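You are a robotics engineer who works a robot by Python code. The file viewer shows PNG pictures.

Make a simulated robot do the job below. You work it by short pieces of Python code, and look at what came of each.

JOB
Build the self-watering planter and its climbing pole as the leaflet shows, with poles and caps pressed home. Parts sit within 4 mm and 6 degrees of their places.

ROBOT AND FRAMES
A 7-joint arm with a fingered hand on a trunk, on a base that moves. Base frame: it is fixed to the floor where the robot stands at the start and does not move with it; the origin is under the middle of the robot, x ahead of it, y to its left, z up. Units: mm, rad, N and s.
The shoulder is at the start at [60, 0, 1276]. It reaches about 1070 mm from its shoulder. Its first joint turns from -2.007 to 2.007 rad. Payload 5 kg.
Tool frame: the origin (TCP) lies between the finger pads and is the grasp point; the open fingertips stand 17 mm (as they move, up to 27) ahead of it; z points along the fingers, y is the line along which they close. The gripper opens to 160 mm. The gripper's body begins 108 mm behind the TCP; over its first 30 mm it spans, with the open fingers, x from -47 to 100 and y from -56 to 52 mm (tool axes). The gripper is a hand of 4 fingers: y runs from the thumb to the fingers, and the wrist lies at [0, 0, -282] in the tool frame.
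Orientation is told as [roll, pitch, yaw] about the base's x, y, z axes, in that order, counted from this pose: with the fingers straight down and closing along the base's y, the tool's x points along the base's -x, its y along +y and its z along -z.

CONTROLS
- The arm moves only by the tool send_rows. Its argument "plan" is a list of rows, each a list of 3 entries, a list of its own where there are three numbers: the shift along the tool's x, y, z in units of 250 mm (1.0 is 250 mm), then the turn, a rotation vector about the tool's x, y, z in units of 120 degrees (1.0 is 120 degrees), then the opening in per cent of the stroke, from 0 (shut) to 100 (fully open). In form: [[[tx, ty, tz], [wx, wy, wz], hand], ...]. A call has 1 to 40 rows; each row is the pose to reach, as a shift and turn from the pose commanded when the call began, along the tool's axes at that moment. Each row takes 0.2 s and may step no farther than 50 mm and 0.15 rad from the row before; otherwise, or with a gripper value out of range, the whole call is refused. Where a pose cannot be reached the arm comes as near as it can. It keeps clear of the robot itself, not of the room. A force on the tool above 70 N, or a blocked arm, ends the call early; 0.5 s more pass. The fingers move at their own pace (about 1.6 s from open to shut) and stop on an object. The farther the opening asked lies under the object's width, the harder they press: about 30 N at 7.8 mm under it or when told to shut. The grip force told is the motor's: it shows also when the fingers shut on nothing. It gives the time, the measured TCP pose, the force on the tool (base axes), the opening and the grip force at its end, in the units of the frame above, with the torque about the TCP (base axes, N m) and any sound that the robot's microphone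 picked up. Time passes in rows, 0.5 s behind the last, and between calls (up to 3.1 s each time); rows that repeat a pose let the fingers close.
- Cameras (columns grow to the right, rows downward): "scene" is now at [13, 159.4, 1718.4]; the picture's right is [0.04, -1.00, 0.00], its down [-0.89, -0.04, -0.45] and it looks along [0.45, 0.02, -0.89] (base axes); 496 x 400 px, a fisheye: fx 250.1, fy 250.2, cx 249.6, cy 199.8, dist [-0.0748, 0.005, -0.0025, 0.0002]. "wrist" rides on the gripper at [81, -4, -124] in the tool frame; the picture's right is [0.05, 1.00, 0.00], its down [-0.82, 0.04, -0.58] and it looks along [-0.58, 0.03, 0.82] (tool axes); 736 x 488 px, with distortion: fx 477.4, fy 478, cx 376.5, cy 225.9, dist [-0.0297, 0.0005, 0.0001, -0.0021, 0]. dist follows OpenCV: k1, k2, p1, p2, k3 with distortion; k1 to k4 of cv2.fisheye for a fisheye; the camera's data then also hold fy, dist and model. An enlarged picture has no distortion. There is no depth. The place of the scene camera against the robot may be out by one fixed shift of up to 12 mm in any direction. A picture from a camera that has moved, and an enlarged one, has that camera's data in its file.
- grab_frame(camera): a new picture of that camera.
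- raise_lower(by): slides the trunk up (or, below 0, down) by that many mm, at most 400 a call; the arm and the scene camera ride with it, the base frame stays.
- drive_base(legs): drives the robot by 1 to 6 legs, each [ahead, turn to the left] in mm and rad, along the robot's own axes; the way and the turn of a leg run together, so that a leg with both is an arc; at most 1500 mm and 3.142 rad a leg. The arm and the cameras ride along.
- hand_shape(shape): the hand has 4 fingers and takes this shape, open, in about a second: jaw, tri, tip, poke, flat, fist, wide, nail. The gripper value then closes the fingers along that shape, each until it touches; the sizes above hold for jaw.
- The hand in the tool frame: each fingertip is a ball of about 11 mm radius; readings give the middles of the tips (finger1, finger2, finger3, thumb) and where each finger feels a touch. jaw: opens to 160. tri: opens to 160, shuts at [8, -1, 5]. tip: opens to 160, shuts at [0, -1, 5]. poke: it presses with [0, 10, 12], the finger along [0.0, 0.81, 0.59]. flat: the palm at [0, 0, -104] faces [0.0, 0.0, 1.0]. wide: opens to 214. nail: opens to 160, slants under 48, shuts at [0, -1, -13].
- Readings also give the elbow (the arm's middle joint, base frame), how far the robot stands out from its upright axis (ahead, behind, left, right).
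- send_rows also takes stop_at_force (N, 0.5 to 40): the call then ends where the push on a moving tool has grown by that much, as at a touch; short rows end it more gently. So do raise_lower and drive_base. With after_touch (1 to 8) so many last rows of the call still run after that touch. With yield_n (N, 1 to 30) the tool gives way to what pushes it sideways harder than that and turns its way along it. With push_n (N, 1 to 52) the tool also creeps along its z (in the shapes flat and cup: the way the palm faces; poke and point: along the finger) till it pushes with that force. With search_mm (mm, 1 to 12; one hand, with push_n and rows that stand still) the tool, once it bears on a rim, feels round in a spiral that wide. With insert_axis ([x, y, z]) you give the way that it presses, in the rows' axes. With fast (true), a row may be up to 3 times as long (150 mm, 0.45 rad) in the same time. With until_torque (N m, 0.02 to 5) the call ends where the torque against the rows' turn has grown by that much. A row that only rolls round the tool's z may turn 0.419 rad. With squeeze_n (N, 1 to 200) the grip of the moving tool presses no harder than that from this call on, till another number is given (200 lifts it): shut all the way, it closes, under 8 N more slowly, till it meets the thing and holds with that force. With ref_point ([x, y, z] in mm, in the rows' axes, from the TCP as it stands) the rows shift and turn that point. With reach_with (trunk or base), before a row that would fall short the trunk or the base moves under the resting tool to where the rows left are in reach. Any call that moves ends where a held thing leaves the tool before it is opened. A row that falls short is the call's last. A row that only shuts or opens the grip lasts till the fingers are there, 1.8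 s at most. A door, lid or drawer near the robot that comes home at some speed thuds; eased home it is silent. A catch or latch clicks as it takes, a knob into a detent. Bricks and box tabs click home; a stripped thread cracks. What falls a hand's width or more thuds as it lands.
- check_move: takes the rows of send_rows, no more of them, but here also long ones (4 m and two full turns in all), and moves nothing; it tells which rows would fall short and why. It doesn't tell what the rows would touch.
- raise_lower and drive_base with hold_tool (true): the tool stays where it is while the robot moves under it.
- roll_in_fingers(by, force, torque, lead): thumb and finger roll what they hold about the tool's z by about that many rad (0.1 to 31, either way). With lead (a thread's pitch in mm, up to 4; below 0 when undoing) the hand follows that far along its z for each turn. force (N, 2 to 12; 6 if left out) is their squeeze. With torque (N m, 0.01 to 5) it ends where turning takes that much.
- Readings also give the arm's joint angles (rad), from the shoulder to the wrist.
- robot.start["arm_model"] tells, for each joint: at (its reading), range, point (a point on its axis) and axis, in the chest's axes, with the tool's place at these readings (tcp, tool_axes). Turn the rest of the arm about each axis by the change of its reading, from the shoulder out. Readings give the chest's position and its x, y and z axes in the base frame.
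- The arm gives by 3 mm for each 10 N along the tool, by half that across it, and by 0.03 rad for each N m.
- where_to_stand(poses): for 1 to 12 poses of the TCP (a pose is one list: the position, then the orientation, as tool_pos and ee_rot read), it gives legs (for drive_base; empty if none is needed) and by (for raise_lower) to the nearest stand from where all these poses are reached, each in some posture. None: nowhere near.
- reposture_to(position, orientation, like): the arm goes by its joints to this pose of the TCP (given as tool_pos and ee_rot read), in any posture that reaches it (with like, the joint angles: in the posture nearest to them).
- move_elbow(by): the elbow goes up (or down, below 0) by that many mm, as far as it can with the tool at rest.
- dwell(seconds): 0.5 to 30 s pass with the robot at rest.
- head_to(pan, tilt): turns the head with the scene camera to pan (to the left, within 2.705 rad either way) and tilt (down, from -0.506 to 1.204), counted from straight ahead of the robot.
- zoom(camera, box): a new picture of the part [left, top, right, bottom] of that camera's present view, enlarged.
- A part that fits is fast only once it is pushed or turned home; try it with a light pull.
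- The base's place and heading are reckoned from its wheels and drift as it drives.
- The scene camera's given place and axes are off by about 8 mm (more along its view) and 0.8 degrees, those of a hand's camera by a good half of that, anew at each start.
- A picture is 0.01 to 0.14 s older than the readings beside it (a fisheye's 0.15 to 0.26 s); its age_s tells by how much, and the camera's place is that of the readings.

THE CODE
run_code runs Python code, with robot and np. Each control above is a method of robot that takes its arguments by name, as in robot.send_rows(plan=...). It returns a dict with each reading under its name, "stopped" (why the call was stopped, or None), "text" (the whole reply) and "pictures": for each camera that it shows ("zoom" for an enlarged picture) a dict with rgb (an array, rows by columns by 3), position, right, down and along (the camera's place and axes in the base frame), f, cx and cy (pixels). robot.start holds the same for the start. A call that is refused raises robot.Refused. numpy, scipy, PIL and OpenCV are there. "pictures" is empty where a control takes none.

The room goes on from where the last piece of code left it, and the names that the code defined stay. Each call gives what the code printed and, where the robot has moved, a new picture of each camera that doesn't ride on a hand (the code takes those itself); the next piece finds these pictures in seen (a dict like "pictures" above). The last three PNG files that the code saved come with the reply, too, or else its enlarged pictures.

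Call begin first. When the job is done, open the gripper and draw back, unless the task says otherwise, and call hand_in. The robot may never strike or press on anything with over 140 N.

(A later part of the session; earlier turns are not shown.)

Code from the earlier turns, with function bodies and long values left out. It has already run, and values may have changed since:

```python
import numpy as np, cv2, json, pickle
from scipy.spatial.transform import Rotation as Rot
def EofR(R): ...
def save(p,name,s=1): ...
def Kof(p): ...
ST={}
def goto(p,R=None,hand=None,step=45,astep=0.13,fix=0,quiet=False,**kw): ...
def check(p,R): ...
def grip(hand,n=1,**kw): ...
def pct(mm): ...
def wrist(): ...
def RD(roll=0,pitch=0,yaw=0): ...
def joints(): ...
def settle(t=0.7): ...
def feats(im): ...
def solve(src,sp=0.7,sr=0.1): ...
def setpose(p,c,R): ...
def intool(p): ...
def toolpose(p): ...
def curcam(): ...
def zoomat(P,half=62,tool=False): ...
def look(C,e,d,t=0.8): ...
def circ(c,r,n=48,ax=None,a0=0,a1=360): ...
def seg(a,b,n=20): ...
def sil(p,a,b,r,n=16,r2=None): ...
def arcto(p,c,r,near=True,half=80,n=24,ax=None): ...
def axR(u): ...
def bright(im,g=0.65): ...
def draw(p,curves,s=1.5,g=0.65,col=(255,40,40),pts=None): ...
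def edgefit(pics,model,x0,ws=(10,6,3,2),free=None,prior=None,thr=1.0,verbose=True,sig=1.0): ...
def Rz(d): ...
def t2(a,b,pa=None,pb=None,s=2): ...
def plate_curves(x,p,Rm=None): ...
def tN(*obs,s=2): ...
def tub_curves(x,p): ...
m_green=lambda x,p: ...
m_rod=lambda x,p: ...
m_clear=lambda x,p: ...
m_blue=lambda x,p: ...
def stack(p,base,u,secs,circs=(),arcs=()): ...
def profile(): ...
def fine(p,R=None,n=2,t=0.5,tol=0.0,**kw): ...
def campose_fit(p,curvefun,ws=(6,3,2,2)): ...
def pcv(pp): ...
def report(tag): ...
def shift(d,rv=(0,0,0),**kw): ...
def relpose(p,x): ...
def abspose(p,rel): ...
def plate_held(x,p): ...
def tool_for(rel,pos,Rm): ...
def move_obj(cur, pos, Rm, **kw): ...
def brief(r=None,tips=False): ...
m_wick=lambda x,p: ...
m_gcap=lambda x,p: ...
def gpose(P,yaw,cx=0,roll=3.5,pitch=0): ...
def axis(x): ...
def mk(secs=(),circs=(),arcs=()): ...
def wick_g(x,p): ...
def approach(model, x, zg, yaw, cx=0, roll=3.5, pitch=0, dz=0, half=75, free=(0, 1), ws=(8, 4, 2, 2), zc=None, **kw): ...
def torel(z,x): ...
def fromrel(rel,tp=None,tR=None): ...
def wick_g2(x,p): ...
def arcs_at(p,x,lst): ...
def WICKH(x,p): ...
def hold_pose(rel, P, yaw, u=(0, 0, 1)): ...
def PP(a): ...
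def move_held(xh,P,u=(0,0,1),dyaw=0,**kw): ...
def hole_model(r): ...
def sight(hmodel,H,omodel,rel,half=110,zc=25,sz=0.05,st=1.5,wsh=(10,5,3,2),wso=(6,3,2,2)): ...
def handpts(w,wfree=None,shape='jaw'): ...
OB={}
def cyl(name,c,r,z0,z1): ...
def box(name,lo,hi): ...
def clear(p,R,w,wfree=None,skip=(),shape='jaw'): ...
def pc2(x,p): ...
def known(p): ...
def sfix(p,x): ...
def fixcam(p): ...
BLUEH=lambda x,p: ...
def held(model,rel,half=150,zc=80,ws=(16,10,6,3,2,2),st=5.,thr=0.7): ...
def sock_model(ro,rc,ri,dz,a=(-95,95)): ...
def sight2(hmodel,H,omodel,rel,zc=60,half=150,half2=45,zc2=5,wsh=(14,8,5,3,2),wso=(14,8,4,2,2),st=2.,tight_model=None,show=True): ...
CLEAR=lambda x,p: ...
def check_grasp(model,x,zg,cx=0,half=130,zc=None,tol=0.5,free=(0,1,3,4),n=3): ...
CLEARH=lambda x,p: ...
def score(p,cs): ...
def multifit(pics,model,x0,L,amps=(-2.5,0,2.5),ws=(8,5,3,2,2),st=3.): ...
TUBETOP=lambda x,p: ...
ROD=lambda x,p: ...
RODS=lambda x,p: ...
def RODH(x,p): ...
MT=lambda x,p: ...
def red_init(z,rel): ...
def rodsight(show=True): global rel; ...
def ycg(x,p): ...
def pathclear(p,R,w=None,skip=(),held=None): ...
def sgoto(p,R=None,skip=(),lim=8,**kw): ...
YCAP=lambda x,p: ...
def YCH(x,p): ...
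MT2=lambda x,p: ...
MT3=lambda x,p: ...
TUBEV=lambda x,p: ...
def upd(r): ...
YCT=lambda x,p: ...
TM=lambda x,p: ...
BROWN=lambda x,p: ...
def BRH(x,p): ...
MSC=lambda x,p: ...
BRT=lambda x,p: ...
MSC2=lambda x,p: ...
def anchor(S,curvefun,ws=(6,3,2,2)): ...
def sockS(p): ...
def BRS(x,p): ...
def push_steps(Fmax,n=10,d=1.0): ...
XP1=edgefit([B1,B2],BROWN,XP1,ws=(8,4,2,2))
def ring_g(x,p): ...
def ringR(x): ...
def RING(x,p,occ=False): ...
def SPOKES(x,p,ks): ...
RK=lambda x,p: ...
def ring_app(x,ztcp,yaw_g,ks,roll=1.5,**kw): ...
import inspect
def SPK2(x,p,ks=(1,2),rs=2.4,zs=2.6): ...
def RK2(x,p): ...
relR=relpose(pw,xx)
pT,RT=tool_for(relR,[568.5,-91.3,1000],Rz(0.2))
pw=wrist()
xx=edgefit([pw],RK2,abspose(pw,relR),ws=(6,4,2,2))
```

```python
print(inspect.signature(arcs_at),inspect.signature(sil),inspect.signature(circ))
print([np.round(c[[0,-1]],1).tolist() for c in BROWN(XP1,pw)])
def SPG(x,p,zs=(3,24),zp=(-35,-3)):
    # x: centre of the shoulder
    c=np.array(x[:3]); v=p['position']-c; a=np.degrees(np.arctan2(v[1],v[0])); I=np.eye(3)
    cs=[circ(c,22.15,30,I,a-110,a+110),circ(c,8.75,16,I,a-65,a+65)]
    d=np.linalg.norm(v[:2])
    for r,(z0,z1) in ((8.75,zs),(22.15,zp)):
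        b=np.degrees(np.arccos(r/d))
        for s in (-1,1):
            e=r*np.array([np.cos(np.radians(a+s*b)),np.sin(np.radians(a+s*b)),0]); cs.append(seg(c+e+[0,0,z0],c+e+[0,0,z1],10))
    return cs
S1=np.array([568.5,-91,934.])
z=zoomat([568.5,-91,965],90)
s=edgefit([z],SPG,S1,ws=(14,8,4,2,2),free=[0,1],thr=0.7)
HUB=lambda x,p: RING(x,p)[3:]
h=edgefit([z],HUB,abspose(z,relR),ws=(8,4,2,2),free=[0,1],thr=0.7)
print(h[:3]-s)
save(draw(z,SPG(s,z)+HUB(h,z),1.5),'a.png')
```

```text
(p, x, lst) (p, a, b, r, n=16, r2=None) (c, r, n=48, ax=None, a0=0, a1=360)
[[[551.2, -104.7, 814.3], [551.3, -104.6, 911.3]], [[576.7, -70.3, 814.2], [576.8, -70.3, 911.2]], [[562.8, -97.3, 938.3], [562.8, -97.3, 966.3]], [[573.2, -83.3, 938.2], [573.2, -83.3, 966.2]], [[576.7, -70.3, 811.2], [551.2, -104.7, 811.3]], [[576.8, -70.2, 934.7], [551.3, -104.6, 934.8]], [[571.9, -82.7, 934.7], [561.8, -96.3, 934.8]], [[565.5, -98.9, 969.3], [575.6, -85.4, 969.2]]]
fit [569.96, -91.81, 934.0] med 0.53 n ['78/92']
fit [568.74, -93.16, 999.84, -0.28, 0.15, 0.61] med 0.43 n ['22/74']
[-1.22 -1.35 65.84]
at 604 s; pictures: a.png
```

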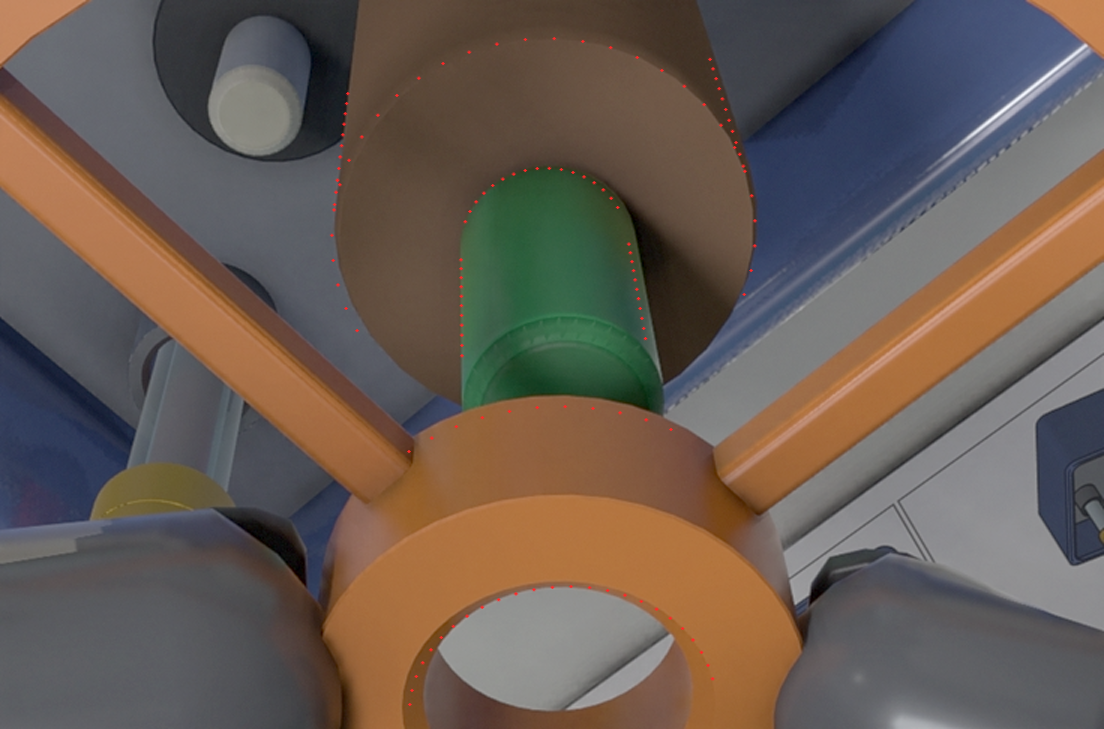

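```python
z=zoomat([568.5,-91,985],105)
def HUBf(x,p):
    # x: x,y,z,roll,pitch,yaw, r_out, h, r_chamfer, r_hole, chamfer depth
    c=np.array(x[:3]);R=ringR(x[:6]);T=lambda a:c+R@np.array(a,float)
    v=R.T@(p['position']-c); a=np.degrees(np.arctan2(v[1],v[0]))
    ro,hh,rc,rh,cd=x[6:11]
    return [circ(T([0,0,hh]),ro,24,R,a+115,a+245),circ(T([0,0,hh]),ro,24,R,a-70,a+70),circ(T([0,0,hh]),rc,40,R,a-180,a+180),circ(T([0,0,hh-cd]),rh,16,R,a+110,a+250),circ(T([0,0,0]),ro,12,R,a-32,a+32)]
h0=np.r_[abspose(z,relR),18,12.6,11,9.5,1.5]
save(draw(z,SPG(s,z)+HUBf(h0,z),1.5),'a.png')
```

```text
at 604 s; pictures: a.png
```

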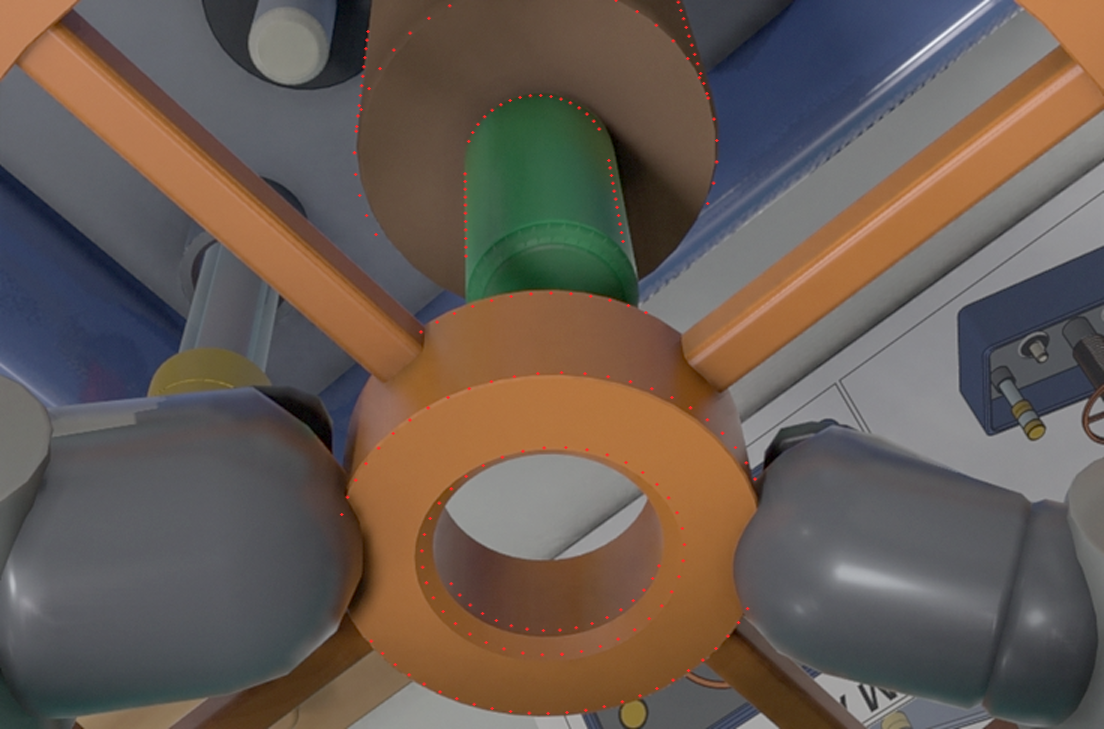

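```python
h=edgefit([z],HUBf,h0,ws=(6,4,2,2),free=[0,1,6,7,8,9,10],thr=0.7,prior=lambda y:(y[6:]-h0[6:])/0.5)
def SPG(x,p,zs=(3,24),zp=(-20,-3),rs=9.1):
    c=np.array(x[:3]); v=p['position']-c; a=np.degrees(np.arctan2(v[1],v[0])); I=np.eye(3)
    cs=[circ(c,22.0,30,I,a-110,a+110),circ(c,rs,16,I,a-65,a+65)]
    d=np.linalg.norm(v[:2])
    for r,(z0,z1) in ((rs,zs),(22.0,zp)):
        b=np.degrees(np.arccos(r/d))
        for s in (-1,1):
            e=r*np.array([np.cos(np.radians(a+s*b)),np.sin(np.radians(a+s*b)),0]); cs.append(seg(c+e+[0,0,z0],c+e+[0,0,z1],10))
    return cs
s4=edgefit([z],lambda x,p:SPG(x,p,rs=x[3]),np.r_[s,9.0],ws=(8,6,4,2,2),free=[0,1,3],thr=0.7)
print(h[:3]-s4[:3])
HP=h[6:].copy(); RS=s4[3]
save(draw(z,SPG(s4,z,rs=RS)+HUBf(h,z),1.5),'a.png')
HUB=lambda x,p: HUBf(np.r_[x[:6],HP],p)
relR=relpose(z,h[:6]); print(relR[0])
```

```text
fit [567.68, -92.53, 999.84, -0.28, 0.15, 0.61, 17.72, 13.86, 11.16, 9.6, 1.39] med 0.34 n ['112/121']
fit [570.44, -91.69, 934.0, 9.24] med 0.31 n ['73/92']
[-2.77 -0.85 65.84]
[ 1.16 -0.36 -1.9 ]
at 604 s; pictures: a.png
```

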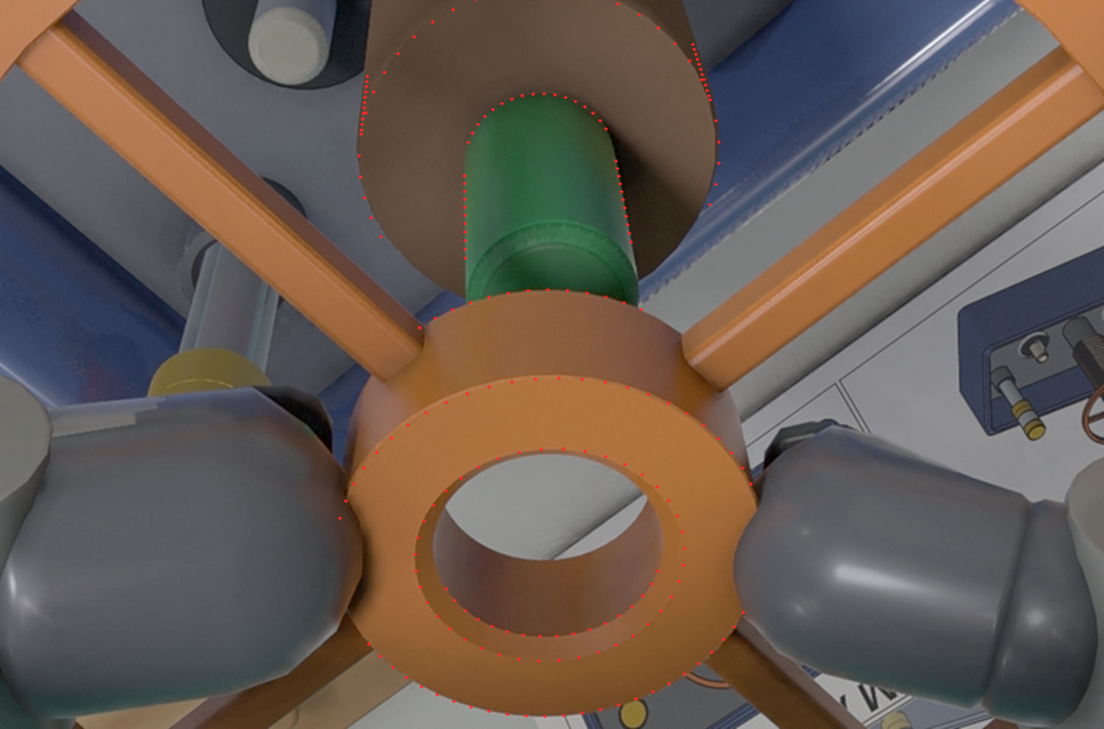

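```python
HP=np.array([18,14.05,11.33,9.75,1.4])
h=edgefit([z],HUB,h[:6]+[1,-1,-2,0,0,0],ws=(8,4,2,2),free=[0,1,2],thr=0.7); relR=relpose(z,h); print(relR[0])
relR=(np.array([0,relR[0][1],0.]),relR[1])
def ringsight(S,dzc=20,half=110,show=True,zs=(3,14)):
    z=zoomat(np.array(S)+[0,0,dzc],half)
    s=edgefit([z],lambda x,p:SPG(x,p,rs=9.2,zs=zs),S,ws=(14,8,4,2,2),free=[0,1],thr=0.7)
    h=edgefit([z],HUB,abspose(z,relR),ws=(8,4,2,2),free=[0,1],thr=0.7)
    tp,tR=toolpose(z); d=h[:3]-s; print(' hub-spigot',d.round(2),'in tool',(tR.T@np.r_[d[:2],0]).round(2),'rel',relpose(z,h)[0].round(2))
    if show: save(draw(z,SPG(s,z,rs=9.2,zs=zs)+HUB(h,z),1.5),'a.png')
    return z,s,h
cur=abspose(z,relR)
r=move_obj(cur,[s4[0],s4[1],978],Rz(0.2),step=8); settle(0.6); brief(tips=True)
z,s,h=ringsight(s4[:3],dzc=32,half=115)
```

```text
fit [568.71, -93.34, 998.0, -0.28, 0.15, 0.61] med 0.41 n ['112/121']
[-0.12 -0.3  -0.04]
t=605.6 pos=[569.8, -90.3, 976.9] rpy=[2.8, -0.2, -44.9] F=[0.1, 0.1, -0.4] M=[0.0, 0.0, 0.01] w=31.2 ff=4.6 stop=None tips=[[30.1, 109.6, -2.2], [0.0, 25.4, -11.5], [-29.3, 110.1, -3.5], [-0.1, -28.1, -13.3]] {'touch': [None, [-0.2, 17.5, -12.6], None, [-0.5, -17.6, -13.0]]}
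fit [569.89, -90.76, 934.0] med 0.83 n ['89/92']
fit [570.15, -90.58, 976.89, 0.16, 0.15, 0.05] med 0.54 n ['101/121']
 hub-spigot [ 0.26  0.18 42.89] in tool [-0.05  0.31  0.02] rel [ 0.05 -0.42 -0.01]
at 606 s; pictures: scene, a.png
```

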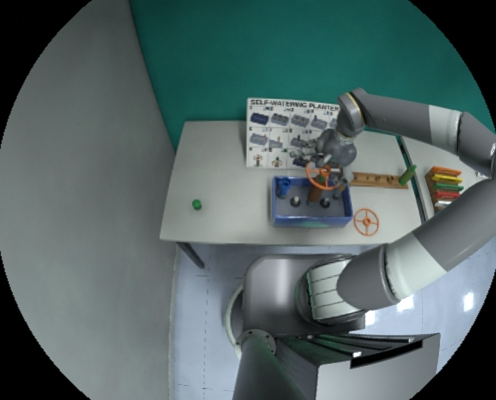

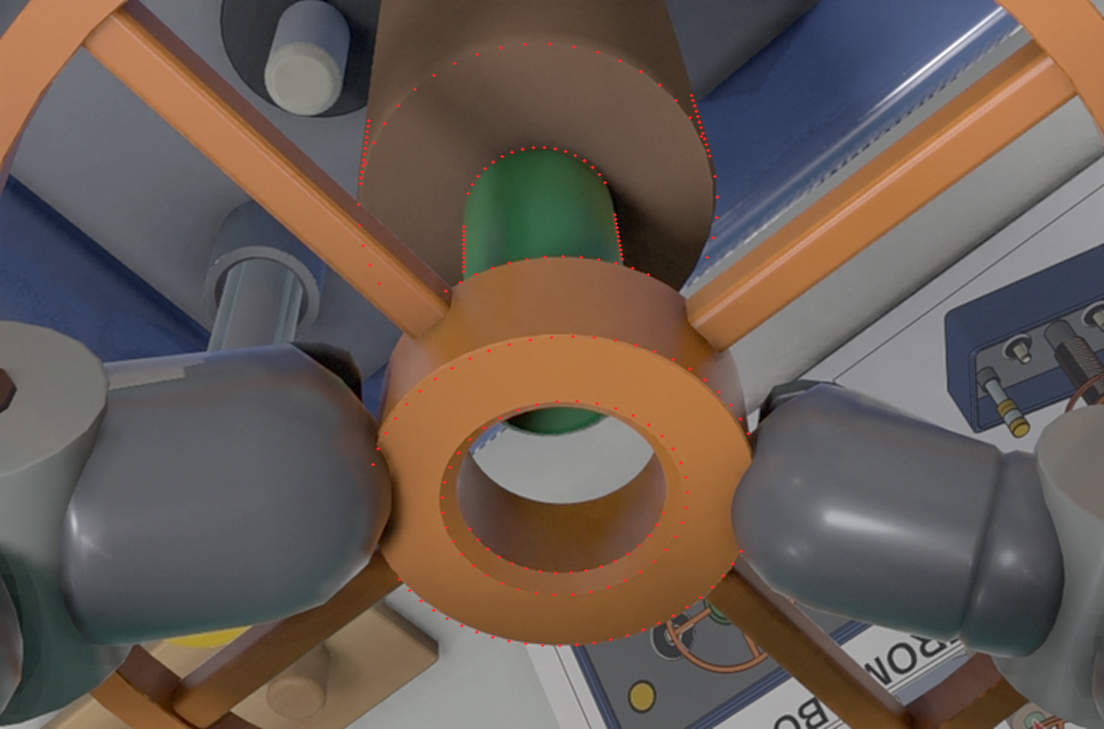

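```python
r=goto(ST['p']+[-0.2,-0.15,-16],ST['R'],step=2,quiet=True,stop_at_force=2.0); brief(); settle(0.5); brief(tips=True)
z,s,h=ringsight(s,dzc=22,half=115,zs=(2,8))
```

```text
t=607.7 pos=[570.6, -91.2, 961.6] rpy=[2.8, -0.2, -44.9] F=[-0.9, 0.9, -0.2] M=[0.03, 0.02, 0.02] w=31.2 ff=5.0 stop=None 
t=608.2 pos=[570.5, -91.1, 961.7] rpy=[2.8, -0.2, -44.9] F=[-0.5, 0.5, -0.3] M=[0.01, -0.01, 0.0] w=31.2 ff=4.8 stop=None tips=[[30.1, 109.6, -2.2], [0.0, 25.4, -11.5], [-29.3, 110.1, -3.5], [-0.1, -28.1, -13.3]] {'touch': [None, [0.3, 17.9, -11.5], None, [0.0, -18.9, -12.8]]}
fit [570.18, -91.4, 934.0] med 0.52 n ['74/92']
fit [569.46, -90.81, 962.13, 0.15, 0.13, 0.09] med 0.68 n ['70/121']
 hub-spigot [-0.73  0.59 28.13] in tool [ 0.93 -0.09 -0.01] rel [ 0.94 -0.57 -0.02]
at 608 s; pictures: scene, a.png
```

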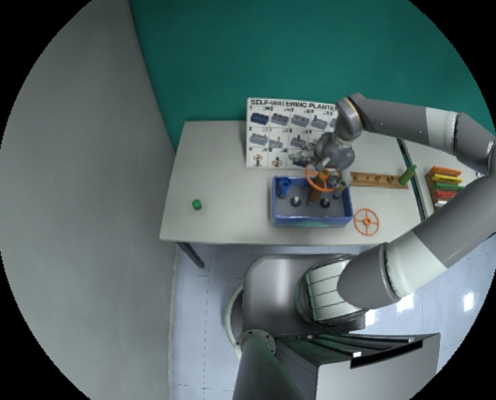

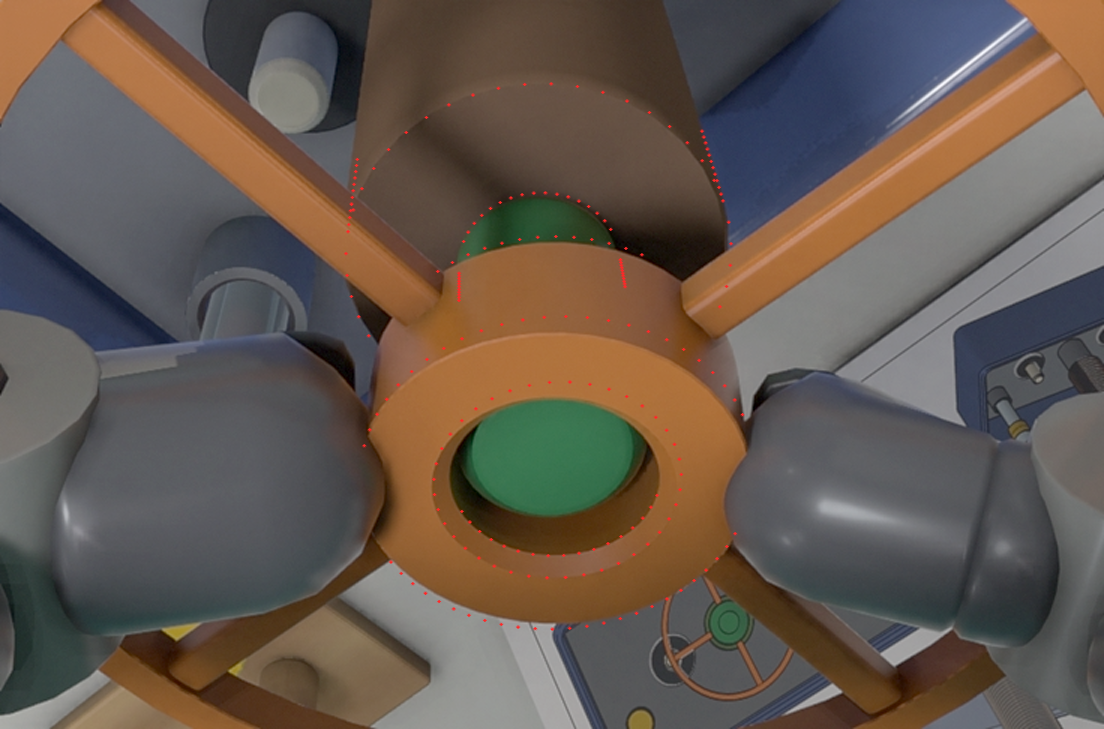

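```python
def RNG(x,p):
    c=np.array(x[:3]);R=ringR(x);T=lambda a:c+R@np.array(a,float)
    v=R.T@(p['position']-c); a=np.degrees(np.arctan2(v[1],v[0]))
    cs=[circ(T([0,0,5.8]),56.8,30,R,a-50,a+50),circ(T([0,0,0]),61.9,30,R,a-40,a+40),circ(T([0,0,5.8]),61.9,20,R,a+150,a+210)]
    return cs+HUB(x,p)
pw=wrist(); x0=abspose(pw,relR)
best=None
for pit in (0,5,10,15,-5):
    Rm=Rot.from_rotvec(np.radians(pit)*toolpose(pw)[1][:,1]).as_matrix()@ringR(x0); c=x0[:3]+[0,0,13]
    xi=np.r_[c-Rm@[0,0,13],Rot.from_matrix(Rm).as_euler('xyz',degrees=True)]
    xx=edgefit([pw],RNG,xi,ws=(8,4,2,2),free=[0,1,2,3,4])
save(pw,'a.png',1.5)
```

```text
fit [570.1, -90.87, 960.97, 5.43, 1.6, 0.09] med 0.27 n ['201/204']
fit [570.1, -90.87, 960.97, 5.43, 1.6, 0.45] med 0.28 n ['201/204']
fit [570.11, -90.87, 960.96, 5.46, 1.56, 1.03] med 0.25 n ['201/204']
fit [569.52, -90.84, 958.58, 10.37, 6.48, 1.85] med 0.88 n ['148/204']
fit [570.1, -90.87, 960.97, 5.43, 1.6, -0.06] med 0.27 n ['201/204']
at 608 s; pictures: a.png
```

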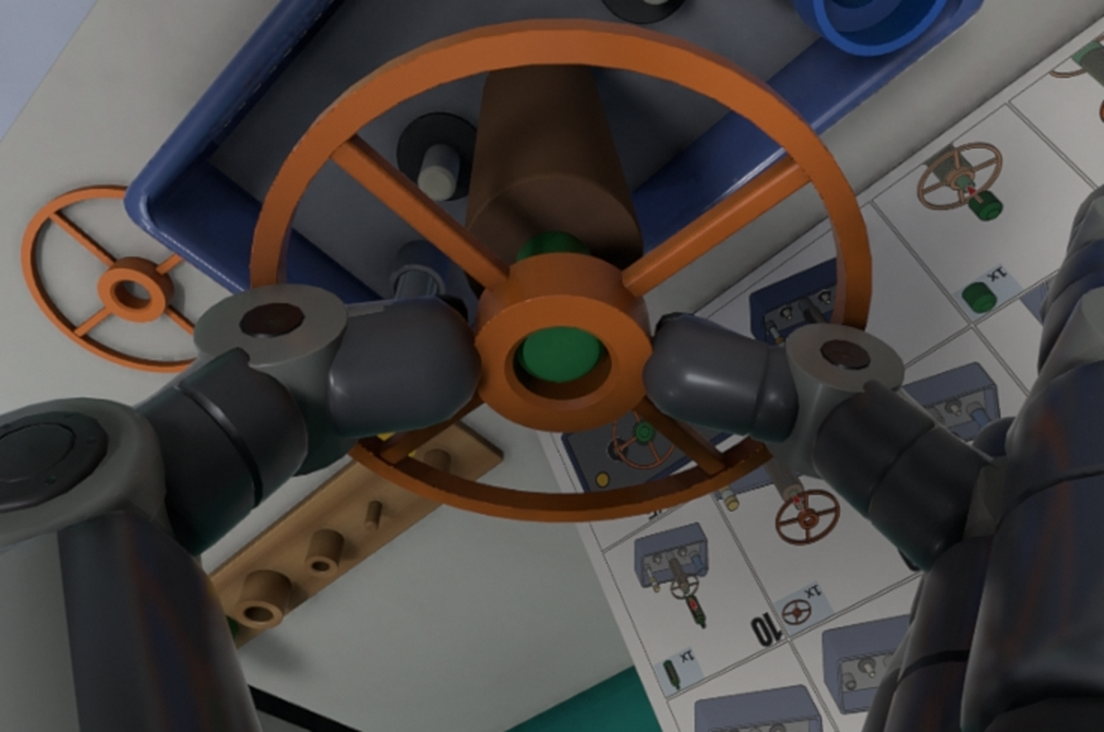

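```python
def ringfit(x0,free=(0,1,2,3,4),ws=(8,4,2,2)):
    pw=wrist(); xx=edgefit([pw],RNG,x0,ws=ws,free=list(free)); return pw,xx
r=goto(ST['p']+[-0.6,1.2,-6],ST['R'],step=2,quiet=True,stop_at_force=2.0); settle(0.5); brief(tips=True)
xx[3:5]*=0.5; xx[2]-=6; xx[5]=0.2
pw,xx=ringfit(xx,ws=(12,8,4,2,2)); print(relpose(pw,xx)[0])
save(draw(pw,RNG(xx,pw),1.5),'a.png')
```

```text
t=610.0 pos=[569.1, -91.4, 956.1] rpy=[2.8, -0.2, -44.9] F=[-0.9, -0.4, 0.6] M=[0.03, -0.02, -0.02] w=31.0 ff=4.9 stop=None tips=[[30.1, 109.6, -2.2], [0.0, 25.4, -11.5], [-29.3, 110.1, -3.5], [-0.1, -28.1, -13.8]] {'touch': [None, [0.3, 17.1, -11.3], None, [-0.1, -17.3, -14.3]]}
fit [569.34, -90.56, 954.9, 2.84, 1.45, 0.2] med 0.29 n ['204/204']
[ 0.03 -0.29  0.93]
at 610 s; pictures: scene, a.png
```

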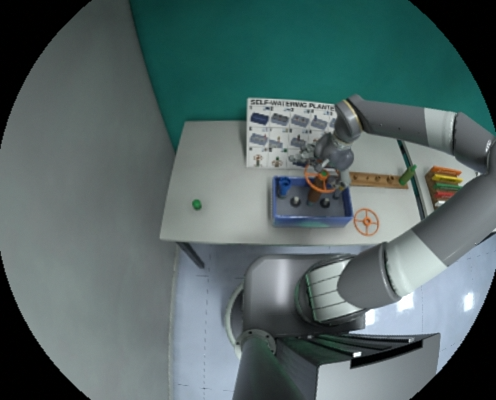

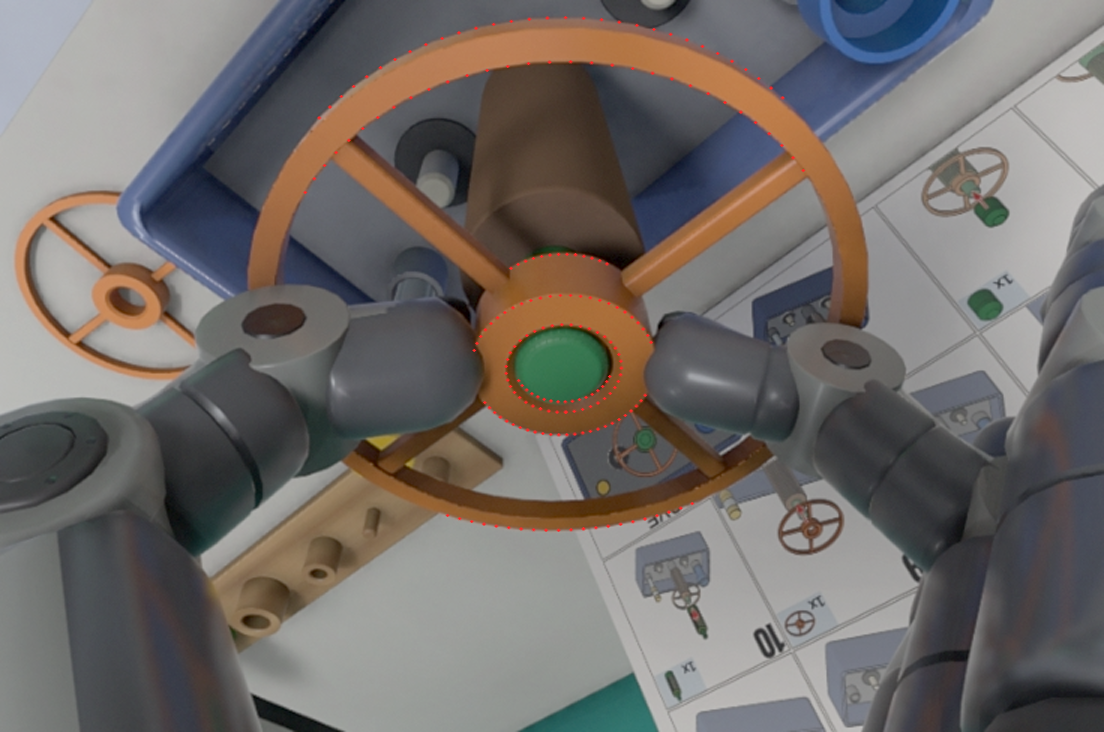

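```python
r=goto(ST['p']+[-0.4,0.4,-14],ST['R'],step=2,quiet=True,stop_at_force=2.5); brief(); settle(0.5); brief(tips=True)
pw,xx=ringfit(np.r_[ST['p']+[0,0,-1],xx[3:]],ws=(12,8,4,2,2)); print(relpose(pw,xx)[0])
save(draw(pw,RNG(xx,pw),1.5),'a.png')
```

```text
t=612.0 pos=[569.3, -90.0, 941.4] rpy=[2.8, -0.2, -44.9] F=[0.1, 0.3, 0.3] M=[-0.02, -0.03, 0.01] w=31.0 ff=4.5 stop=None 
t=612.5 pos=[569.3, -90.1, 941.5] rpy=[2.8, -0.2, -44.9] F=[-0.1, -0.1, -0.3] M=[0.0, 0.0, -0.03] w=31.0 ff=5.4 stop=None tips=[[30.1, 109.6, -2.2], [0.0, 25.4, -11.5], [-29.3, 110.1, -3.5], [-0.1, -28.1, -13.8]] {'touch': [None, [-0.8, 17.8, -11.9], None, [0.3, -17.6, -13.5]]}
fit [570.11, -90.6, 939.84, 1.36, 0.34, 0.2] med 0.39 n ['194/204']
[-0.6  -0.26  1.38]
at 613 s; pictures: scene, a.png
```

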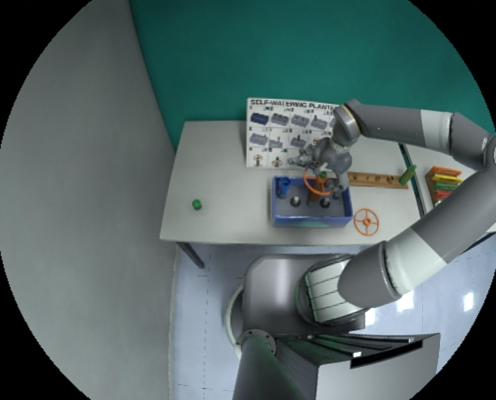

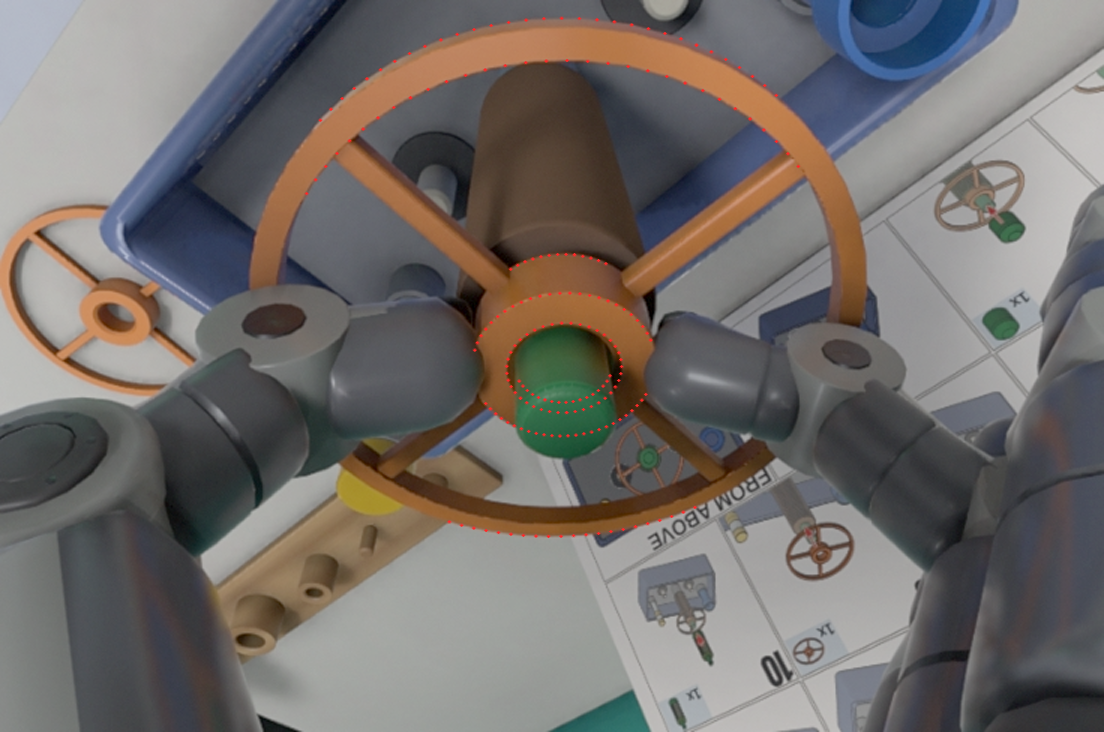

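```python
r=goto(ST['p']+[0,0,-10],ST['R'],step=1.2,quiet=True,stop_at_force=1.5); brief(); settle(0.5); brief(tips=True)
def SPK3(x,p,ks=(1,2)):
    # box spokes: top edge on the far side, bottom edge on the near side
    c=np.array(x[:3]);R=ringR(x);cs=[]
    for k in ks:
        Rk=R@Rz(90*k); s=np.sign((Rk.T@(p['position']-c))[1])
        cs+=[seg(c+Rk@[26,-s*SW,SH],c+Rk@[52,-s*SW,SH],10),seg(c+Rk@[26,s*SW,0.3],c+Rk@[52,s*SW,0.3],10)]
    return cs
SW,SH=1.9,4.3
RN3=lambda x,p: RNG(x,p)[:5]+SPK3(x,p)
pw=wrist(); xx=edgefit([pw],RN3,np.r_[ST['p']+[0.5,-0.5,-1],1,0,0.2],ws=(8,4,2,2)); print(relpose(pw,xx)[0])
save(draw(pw,RN3(xx,pw),1.5),'a.png')
```

```text
t=613.9 pos=[569.8, -90.6, 938.5] rpy=[2.8, -0.2, -44.9] F=[-1.3, -0.2, -0.7] M=[0.02, -0.04, 0.0] w=31.0 ff=4.6 stop=stopped in row 4: the force on the tool changed by as much as was asked; the commanded pose now lies on the row's line, as far along as the tool got 
t=613.9 pos=[569.8, -90.6, 938.5] rpy=[2.8, -0.2, -44.9] F=[-1.3, -0.2, -0.7] M=[0.02, -0.04, 0.0] w=31.0 ff=4.6 stop=stopped in row 4: the force on the tool changed by as much as was asked; the commanded pose now lies on the row's line, as far along as the tool got 
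t=614.4 pos=[569.8, -90.6, 938.5] rpy=[2.8, -0.2, -44.9] F=[-1.2, -0.7, -0.7] M=[-0.04, 0.01, -0.03] w=31.0 ff=4.9 stop=None tips=[[30.1, 109.6, -2.2], [0.0, 25.4, -11.5], [-29.3, 110.1, -3.5], [-0.1, -28.1, -13.8]] {'touch': [None, [0.0, 18.1, -11.2], None, [-0.8, -16.9, -13.9]]}
fit [570.28, -90.58, 937.21, 1.76, 0.58, 0.79] med 0.33 n ['164/177']
[-0.39 -0.34  1.32]
at 614 s; pictures: scene, a.png
```

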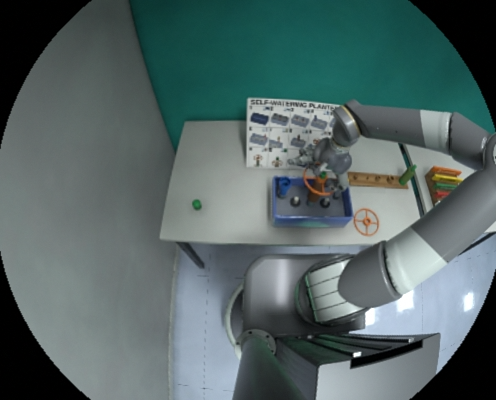

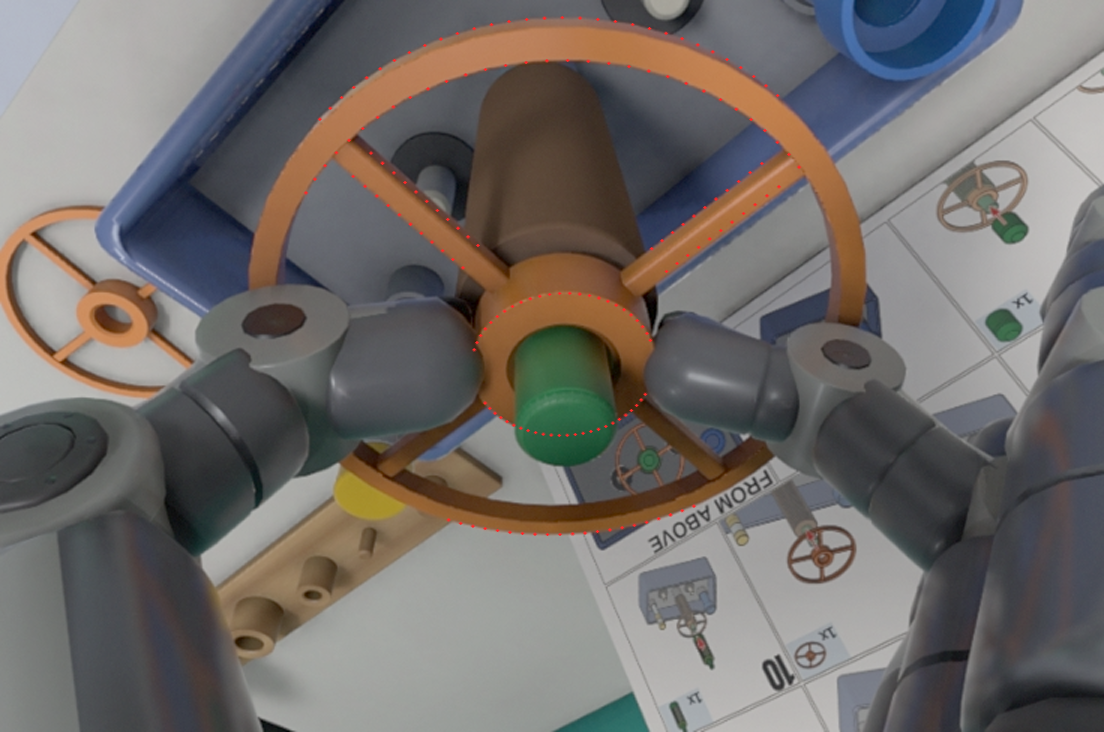

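```python
shift([-0.7,-0.3,-1.5]); settle(0.5); brief()
push_steps(0.8,n=5,d=1.0)
pw=wrist(); xx=edgefit([pw],RN3,np.r_[ST['p']+[0.5,-0.5,-1],1,0,0.2],ws=(8,4,2,2)); print(relpose(pw,xx)[0])
save(draw(pw,RN3(xx,pw),1.5),'a.png')
```

```text
t=615.4 pos=[568.4, -90.6, 935.8] rpy=[2.9, -0.1, -44.9] F=[-0.2, 0.2, -0.3] M=[0.04, 0.02, -0.02] w=31.0 ff=5.4 stop=None 
t=616.4 pos=[568.9, -91.6, 936.4] rpy=[2.9, -0.1, -44.9] F=[0.0, 0.2, -0.5] M=[0.01, -0.0, -0.02] w=31.0 ff=4.8 stop=None 
t=617.4 pos=[569.2, -90.6, 935.3] rpy=[2.9, -0.1, -44.9] F=[-0.0, -0.7, 1.2] M=[-0.02, 0.03, -0.02] w=31.0 ff=4.5 stop=None 
fit [570.23, -90.99, 933.95, 0.54, -0.78, 0.7] med 0.33 n ['159/177']
[-0.98 -0.26  1.1 ]
at 617 s; pictures: scene, a.png
```

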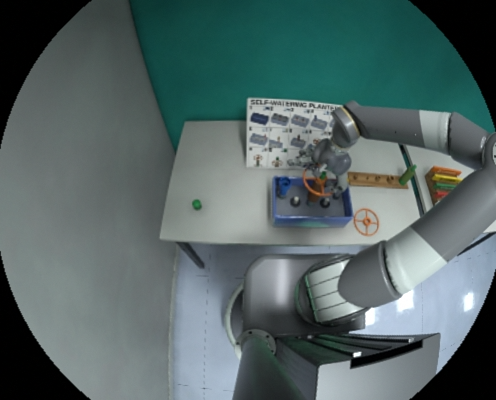

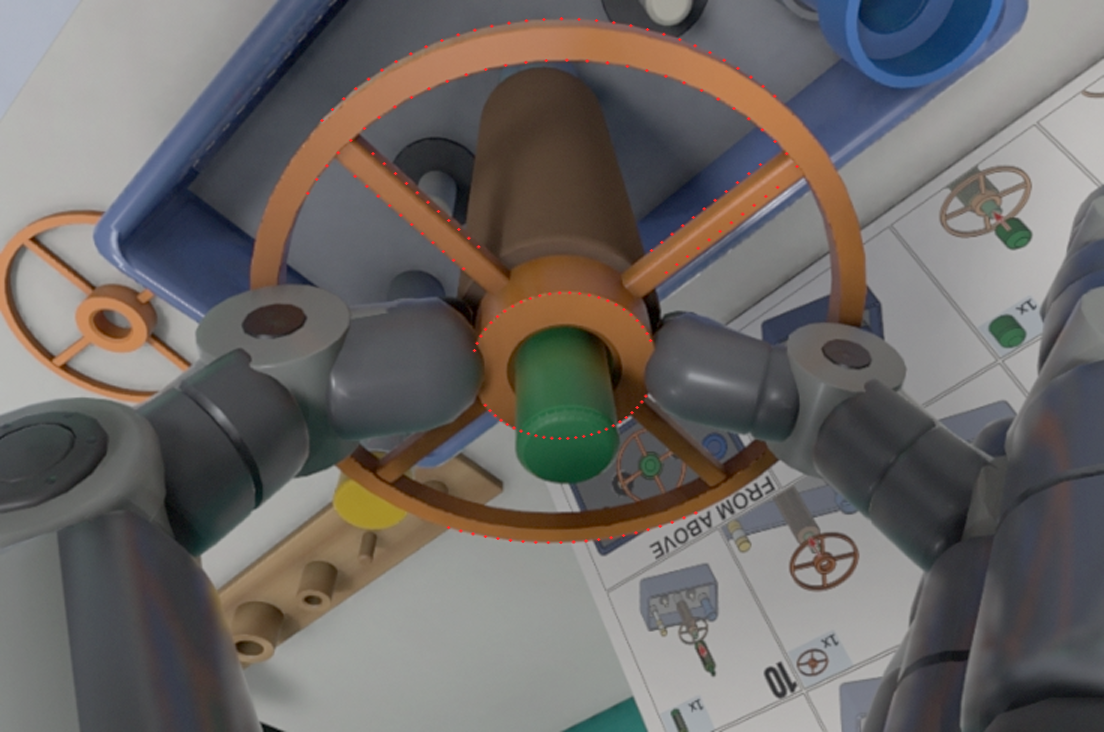

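```python
grip(pct(42),n=2); settle(0.5); brief(tips=True)
goto(ST['p']+[0,0,12],ST['R'],step=4,quiet=True); brief(tips=True)
goto(ST['p']+[0,0,50],ST['R'],step=15,quiet=True); settle(0.5); brief()
pw=wrist(); XR1=edgefit([pw],RN3,np.r_[570,-91,934,0,0,0.5],ws=(8,4,2,2),free=[0,1,3,4,5])
save(draw(pw,RN3(XR1,pw),1.5),'a.png')
```

```text
t=618.7 pos=[569.3, -90.3, 934.9] rpy=[2.9, -0.1, -44.9] F=[0.3, -0.3, 0.7] M=[-0.01, -0.04, -0.03] w=39.4 ff=0.1 stop=None tips=[[28.9, 108.3, -1.0], [0.1, 30.4, -12.1], [-29.3, 110.1, -3.5], [0.4, -33.2, -13.7]] 
t=619.2 pos=[569.3, -90.3, 934.9] rpy=[2.9, -0.1, -44.9] F=[0.0, -0.3, 0.0] M=[0.0, 0.01, 0.01] w=39.4 ff=0.0 stop=None tips=[[28.9, 108.3, -1.0], [0.1, 30.4, -12.1], [-29.3, 110.1, -3.5], [0.4, -33.2, -13.7]] 
t=620.5 pos=[569.1, -89.7, 947.7] rpy=[2.9, -0.1, -44.9] F=[0.2, 0.9, -0.1] M=[0.02, -0.05, -0.02] w=40.4 ff=0.1 stop=None tips=[[30.5, 120.3, -10.6], [0.1, 30.4, -12.1], [-30.5, 120.4, -11.0], [0.1, -34.0, -14.3]] 
t=622.2 pos=[567.9, -89.2, 997.7] rpy=[2.8, -0.3, -44.9] F=[0.0, -0.1, -0.2] M=[0.01, -0.01, -0.02] w=40.4 ff=0.0 stop=None 
fit [568.88, -90.59, 934.0, 0.53, 0.25, 0.85] med 0.44 n ['140/177']
at 622 s; pictures: scene, a.png
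```

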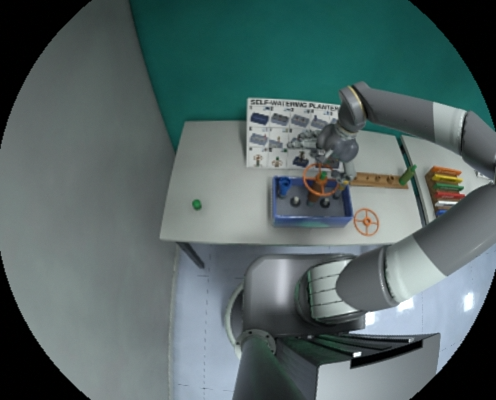

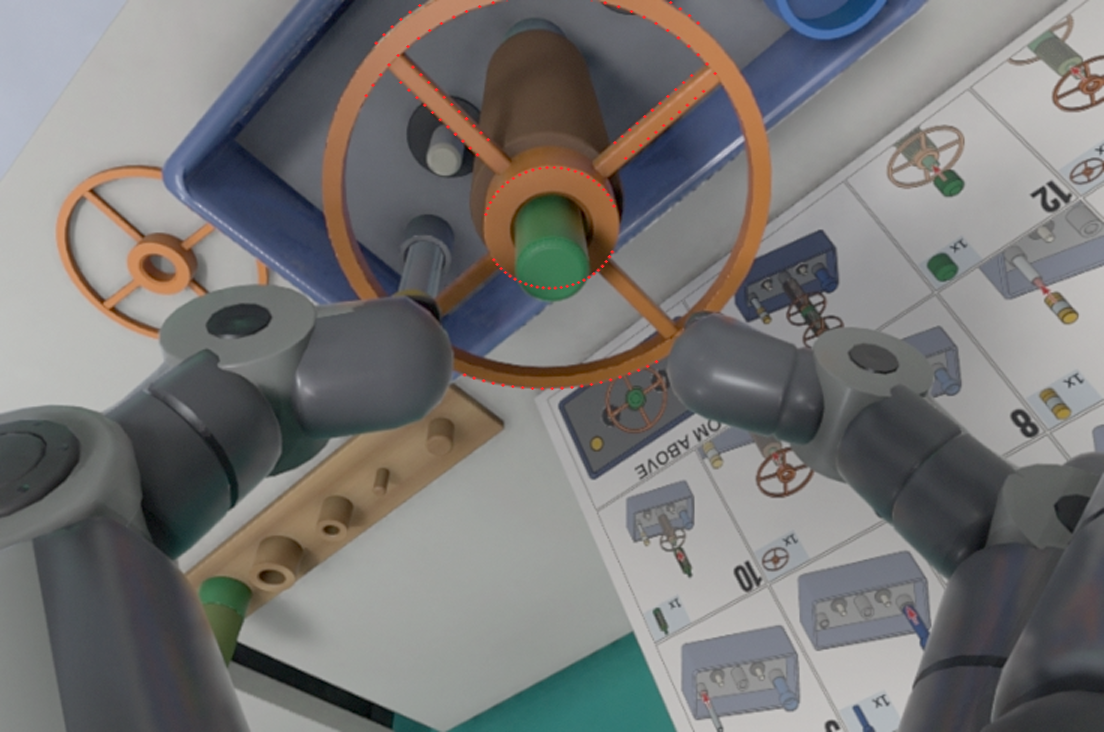

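```python
cyl('ring1',[569,-91],62,933,948)
goto([568,-120,1050],RD(0,0,-45),step=25,quiet=True)
upd(robot.hand_shape(shape='jaw')); ST['hand']=100; grip(pct(66),n=3,squeeze_n=18); brief(tips=True); joints()
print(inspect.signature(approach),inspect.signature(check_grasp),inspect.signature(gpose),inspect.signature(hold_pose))
print({k:v for k,v in OB.items() if k.startswith('gre')})
for yw in (-45,-60,-80,-100):
    for P in ([718,-598,812],[718,-598,960],[569,-91,1035],[569,-91,1090]):
        p,R=gpose(np.array(P,float),yw,9,3.3); print(yw,P,check(p,R)[:60].replace('\n',' '))
```

```text
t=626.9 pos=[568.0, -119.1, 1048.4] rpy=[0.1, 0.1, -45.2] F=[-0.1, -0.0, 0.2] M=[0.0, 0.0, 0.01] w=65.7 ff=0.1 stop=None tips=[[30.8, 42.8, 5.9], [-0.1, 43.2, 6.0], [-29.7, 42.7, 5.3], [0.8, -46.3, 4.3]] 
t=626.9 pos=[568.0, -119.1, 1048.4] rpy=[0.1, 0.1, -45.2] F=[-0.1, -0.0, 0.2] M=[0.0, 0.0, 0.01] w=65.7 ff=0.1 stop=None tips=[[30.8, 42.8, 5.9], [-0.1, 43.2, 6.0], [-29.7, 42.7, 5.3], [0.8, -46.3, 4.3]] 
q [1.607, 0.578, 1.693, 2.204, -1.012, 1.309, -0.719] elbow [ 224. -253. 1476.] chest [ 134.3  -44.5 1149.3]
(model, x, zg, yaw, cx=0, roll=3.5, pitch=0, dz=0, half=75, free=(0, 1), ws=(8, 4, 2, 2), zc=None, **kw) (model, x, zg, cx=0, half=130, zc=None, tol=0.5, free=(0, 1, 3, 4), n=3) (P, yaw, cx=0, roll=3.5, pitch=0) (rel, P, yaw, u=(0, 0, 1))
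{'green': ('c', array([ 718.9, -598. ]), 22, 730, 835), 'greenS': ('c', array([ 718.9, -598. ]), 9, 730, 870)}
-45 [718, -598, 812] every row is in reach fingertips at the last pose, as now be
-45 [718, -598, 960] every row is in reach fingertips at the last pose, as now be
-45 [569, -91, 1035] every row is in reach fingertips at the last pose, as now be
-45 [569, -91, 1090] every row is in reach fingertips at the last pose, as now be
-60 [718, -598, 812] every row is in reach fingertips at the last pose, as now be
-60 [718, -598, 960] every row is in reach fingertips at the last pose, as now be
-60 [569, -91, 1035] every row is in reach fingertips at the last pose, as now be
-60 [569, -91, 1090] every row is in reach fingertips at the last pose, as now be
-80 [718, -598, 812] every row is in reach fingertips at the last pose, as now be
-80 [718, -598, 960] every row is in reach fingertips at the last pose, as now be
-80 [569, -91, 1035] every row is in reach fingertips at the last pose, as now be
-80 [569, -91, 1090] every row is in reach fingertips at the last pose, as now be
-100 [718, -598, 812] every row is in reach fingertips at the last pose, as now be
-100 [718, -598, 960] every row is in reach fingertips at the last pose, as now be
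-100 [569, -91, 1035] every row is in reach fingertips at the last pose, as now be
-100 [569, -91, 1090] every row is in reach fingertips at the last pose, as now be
at 627 s; pictures: scene
```

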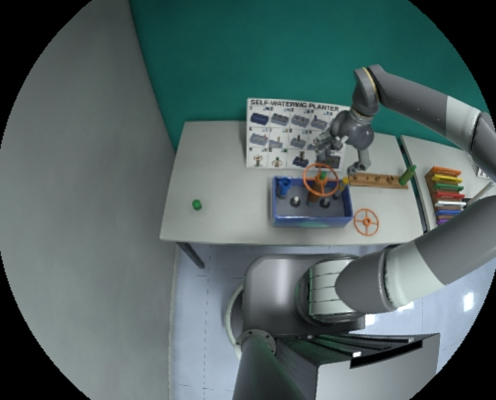

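```python
XG=np.array([718.0,-598.2,729.5,0,0])
p,R=gpose(np.array([718,-598.2,1000.]),-80,9,3.3)
sgoto([620,-330,1050],RD(2,0,-62),quiet=True)
sgoto(p,R,quiet=True)
p,R=gpose(np.array([718,-598.2,895.]),-80,9,3.3); sgoto(p,R,step=25,quiet=True); settle(0.6); brief(); joints()
def GRN(x,p,r=22.1,L=105,rs=9.2,top=140):
    a=axis(x); c=np.array(x[:3])
    return sil(p,c+3*a,c+(L-3)*a,r,n=24)+sil(p,c+(L+4)*a,c+(top-4)*a,rs,n=10)+arcs_at(p,x,[(0,r,-80,80),(L,r,-90,90),(L,rs,-70,70)])
z=zoomat([718,-598,800],130)
save(draw(z,GRN(XG,z),1.5),'a.png')
```

```text
t=633.9 pos=[717.8, -611.7, 902.6] rpy=[3.3, -0.2, -79.5] F=[-0.5, -0.1, 0.1] M=[0.05, -0.02, -0.01] w=65.7 ff=0.1 stop=None 
q [1.096, 1.307, 0.885, 0.658, -1.307, 1.623, -1.269] elbow [ 393. -367. 1222.] chest [ 134.8  -44.8 1145.9]
at 634 s; pictures: scene, a.png
```

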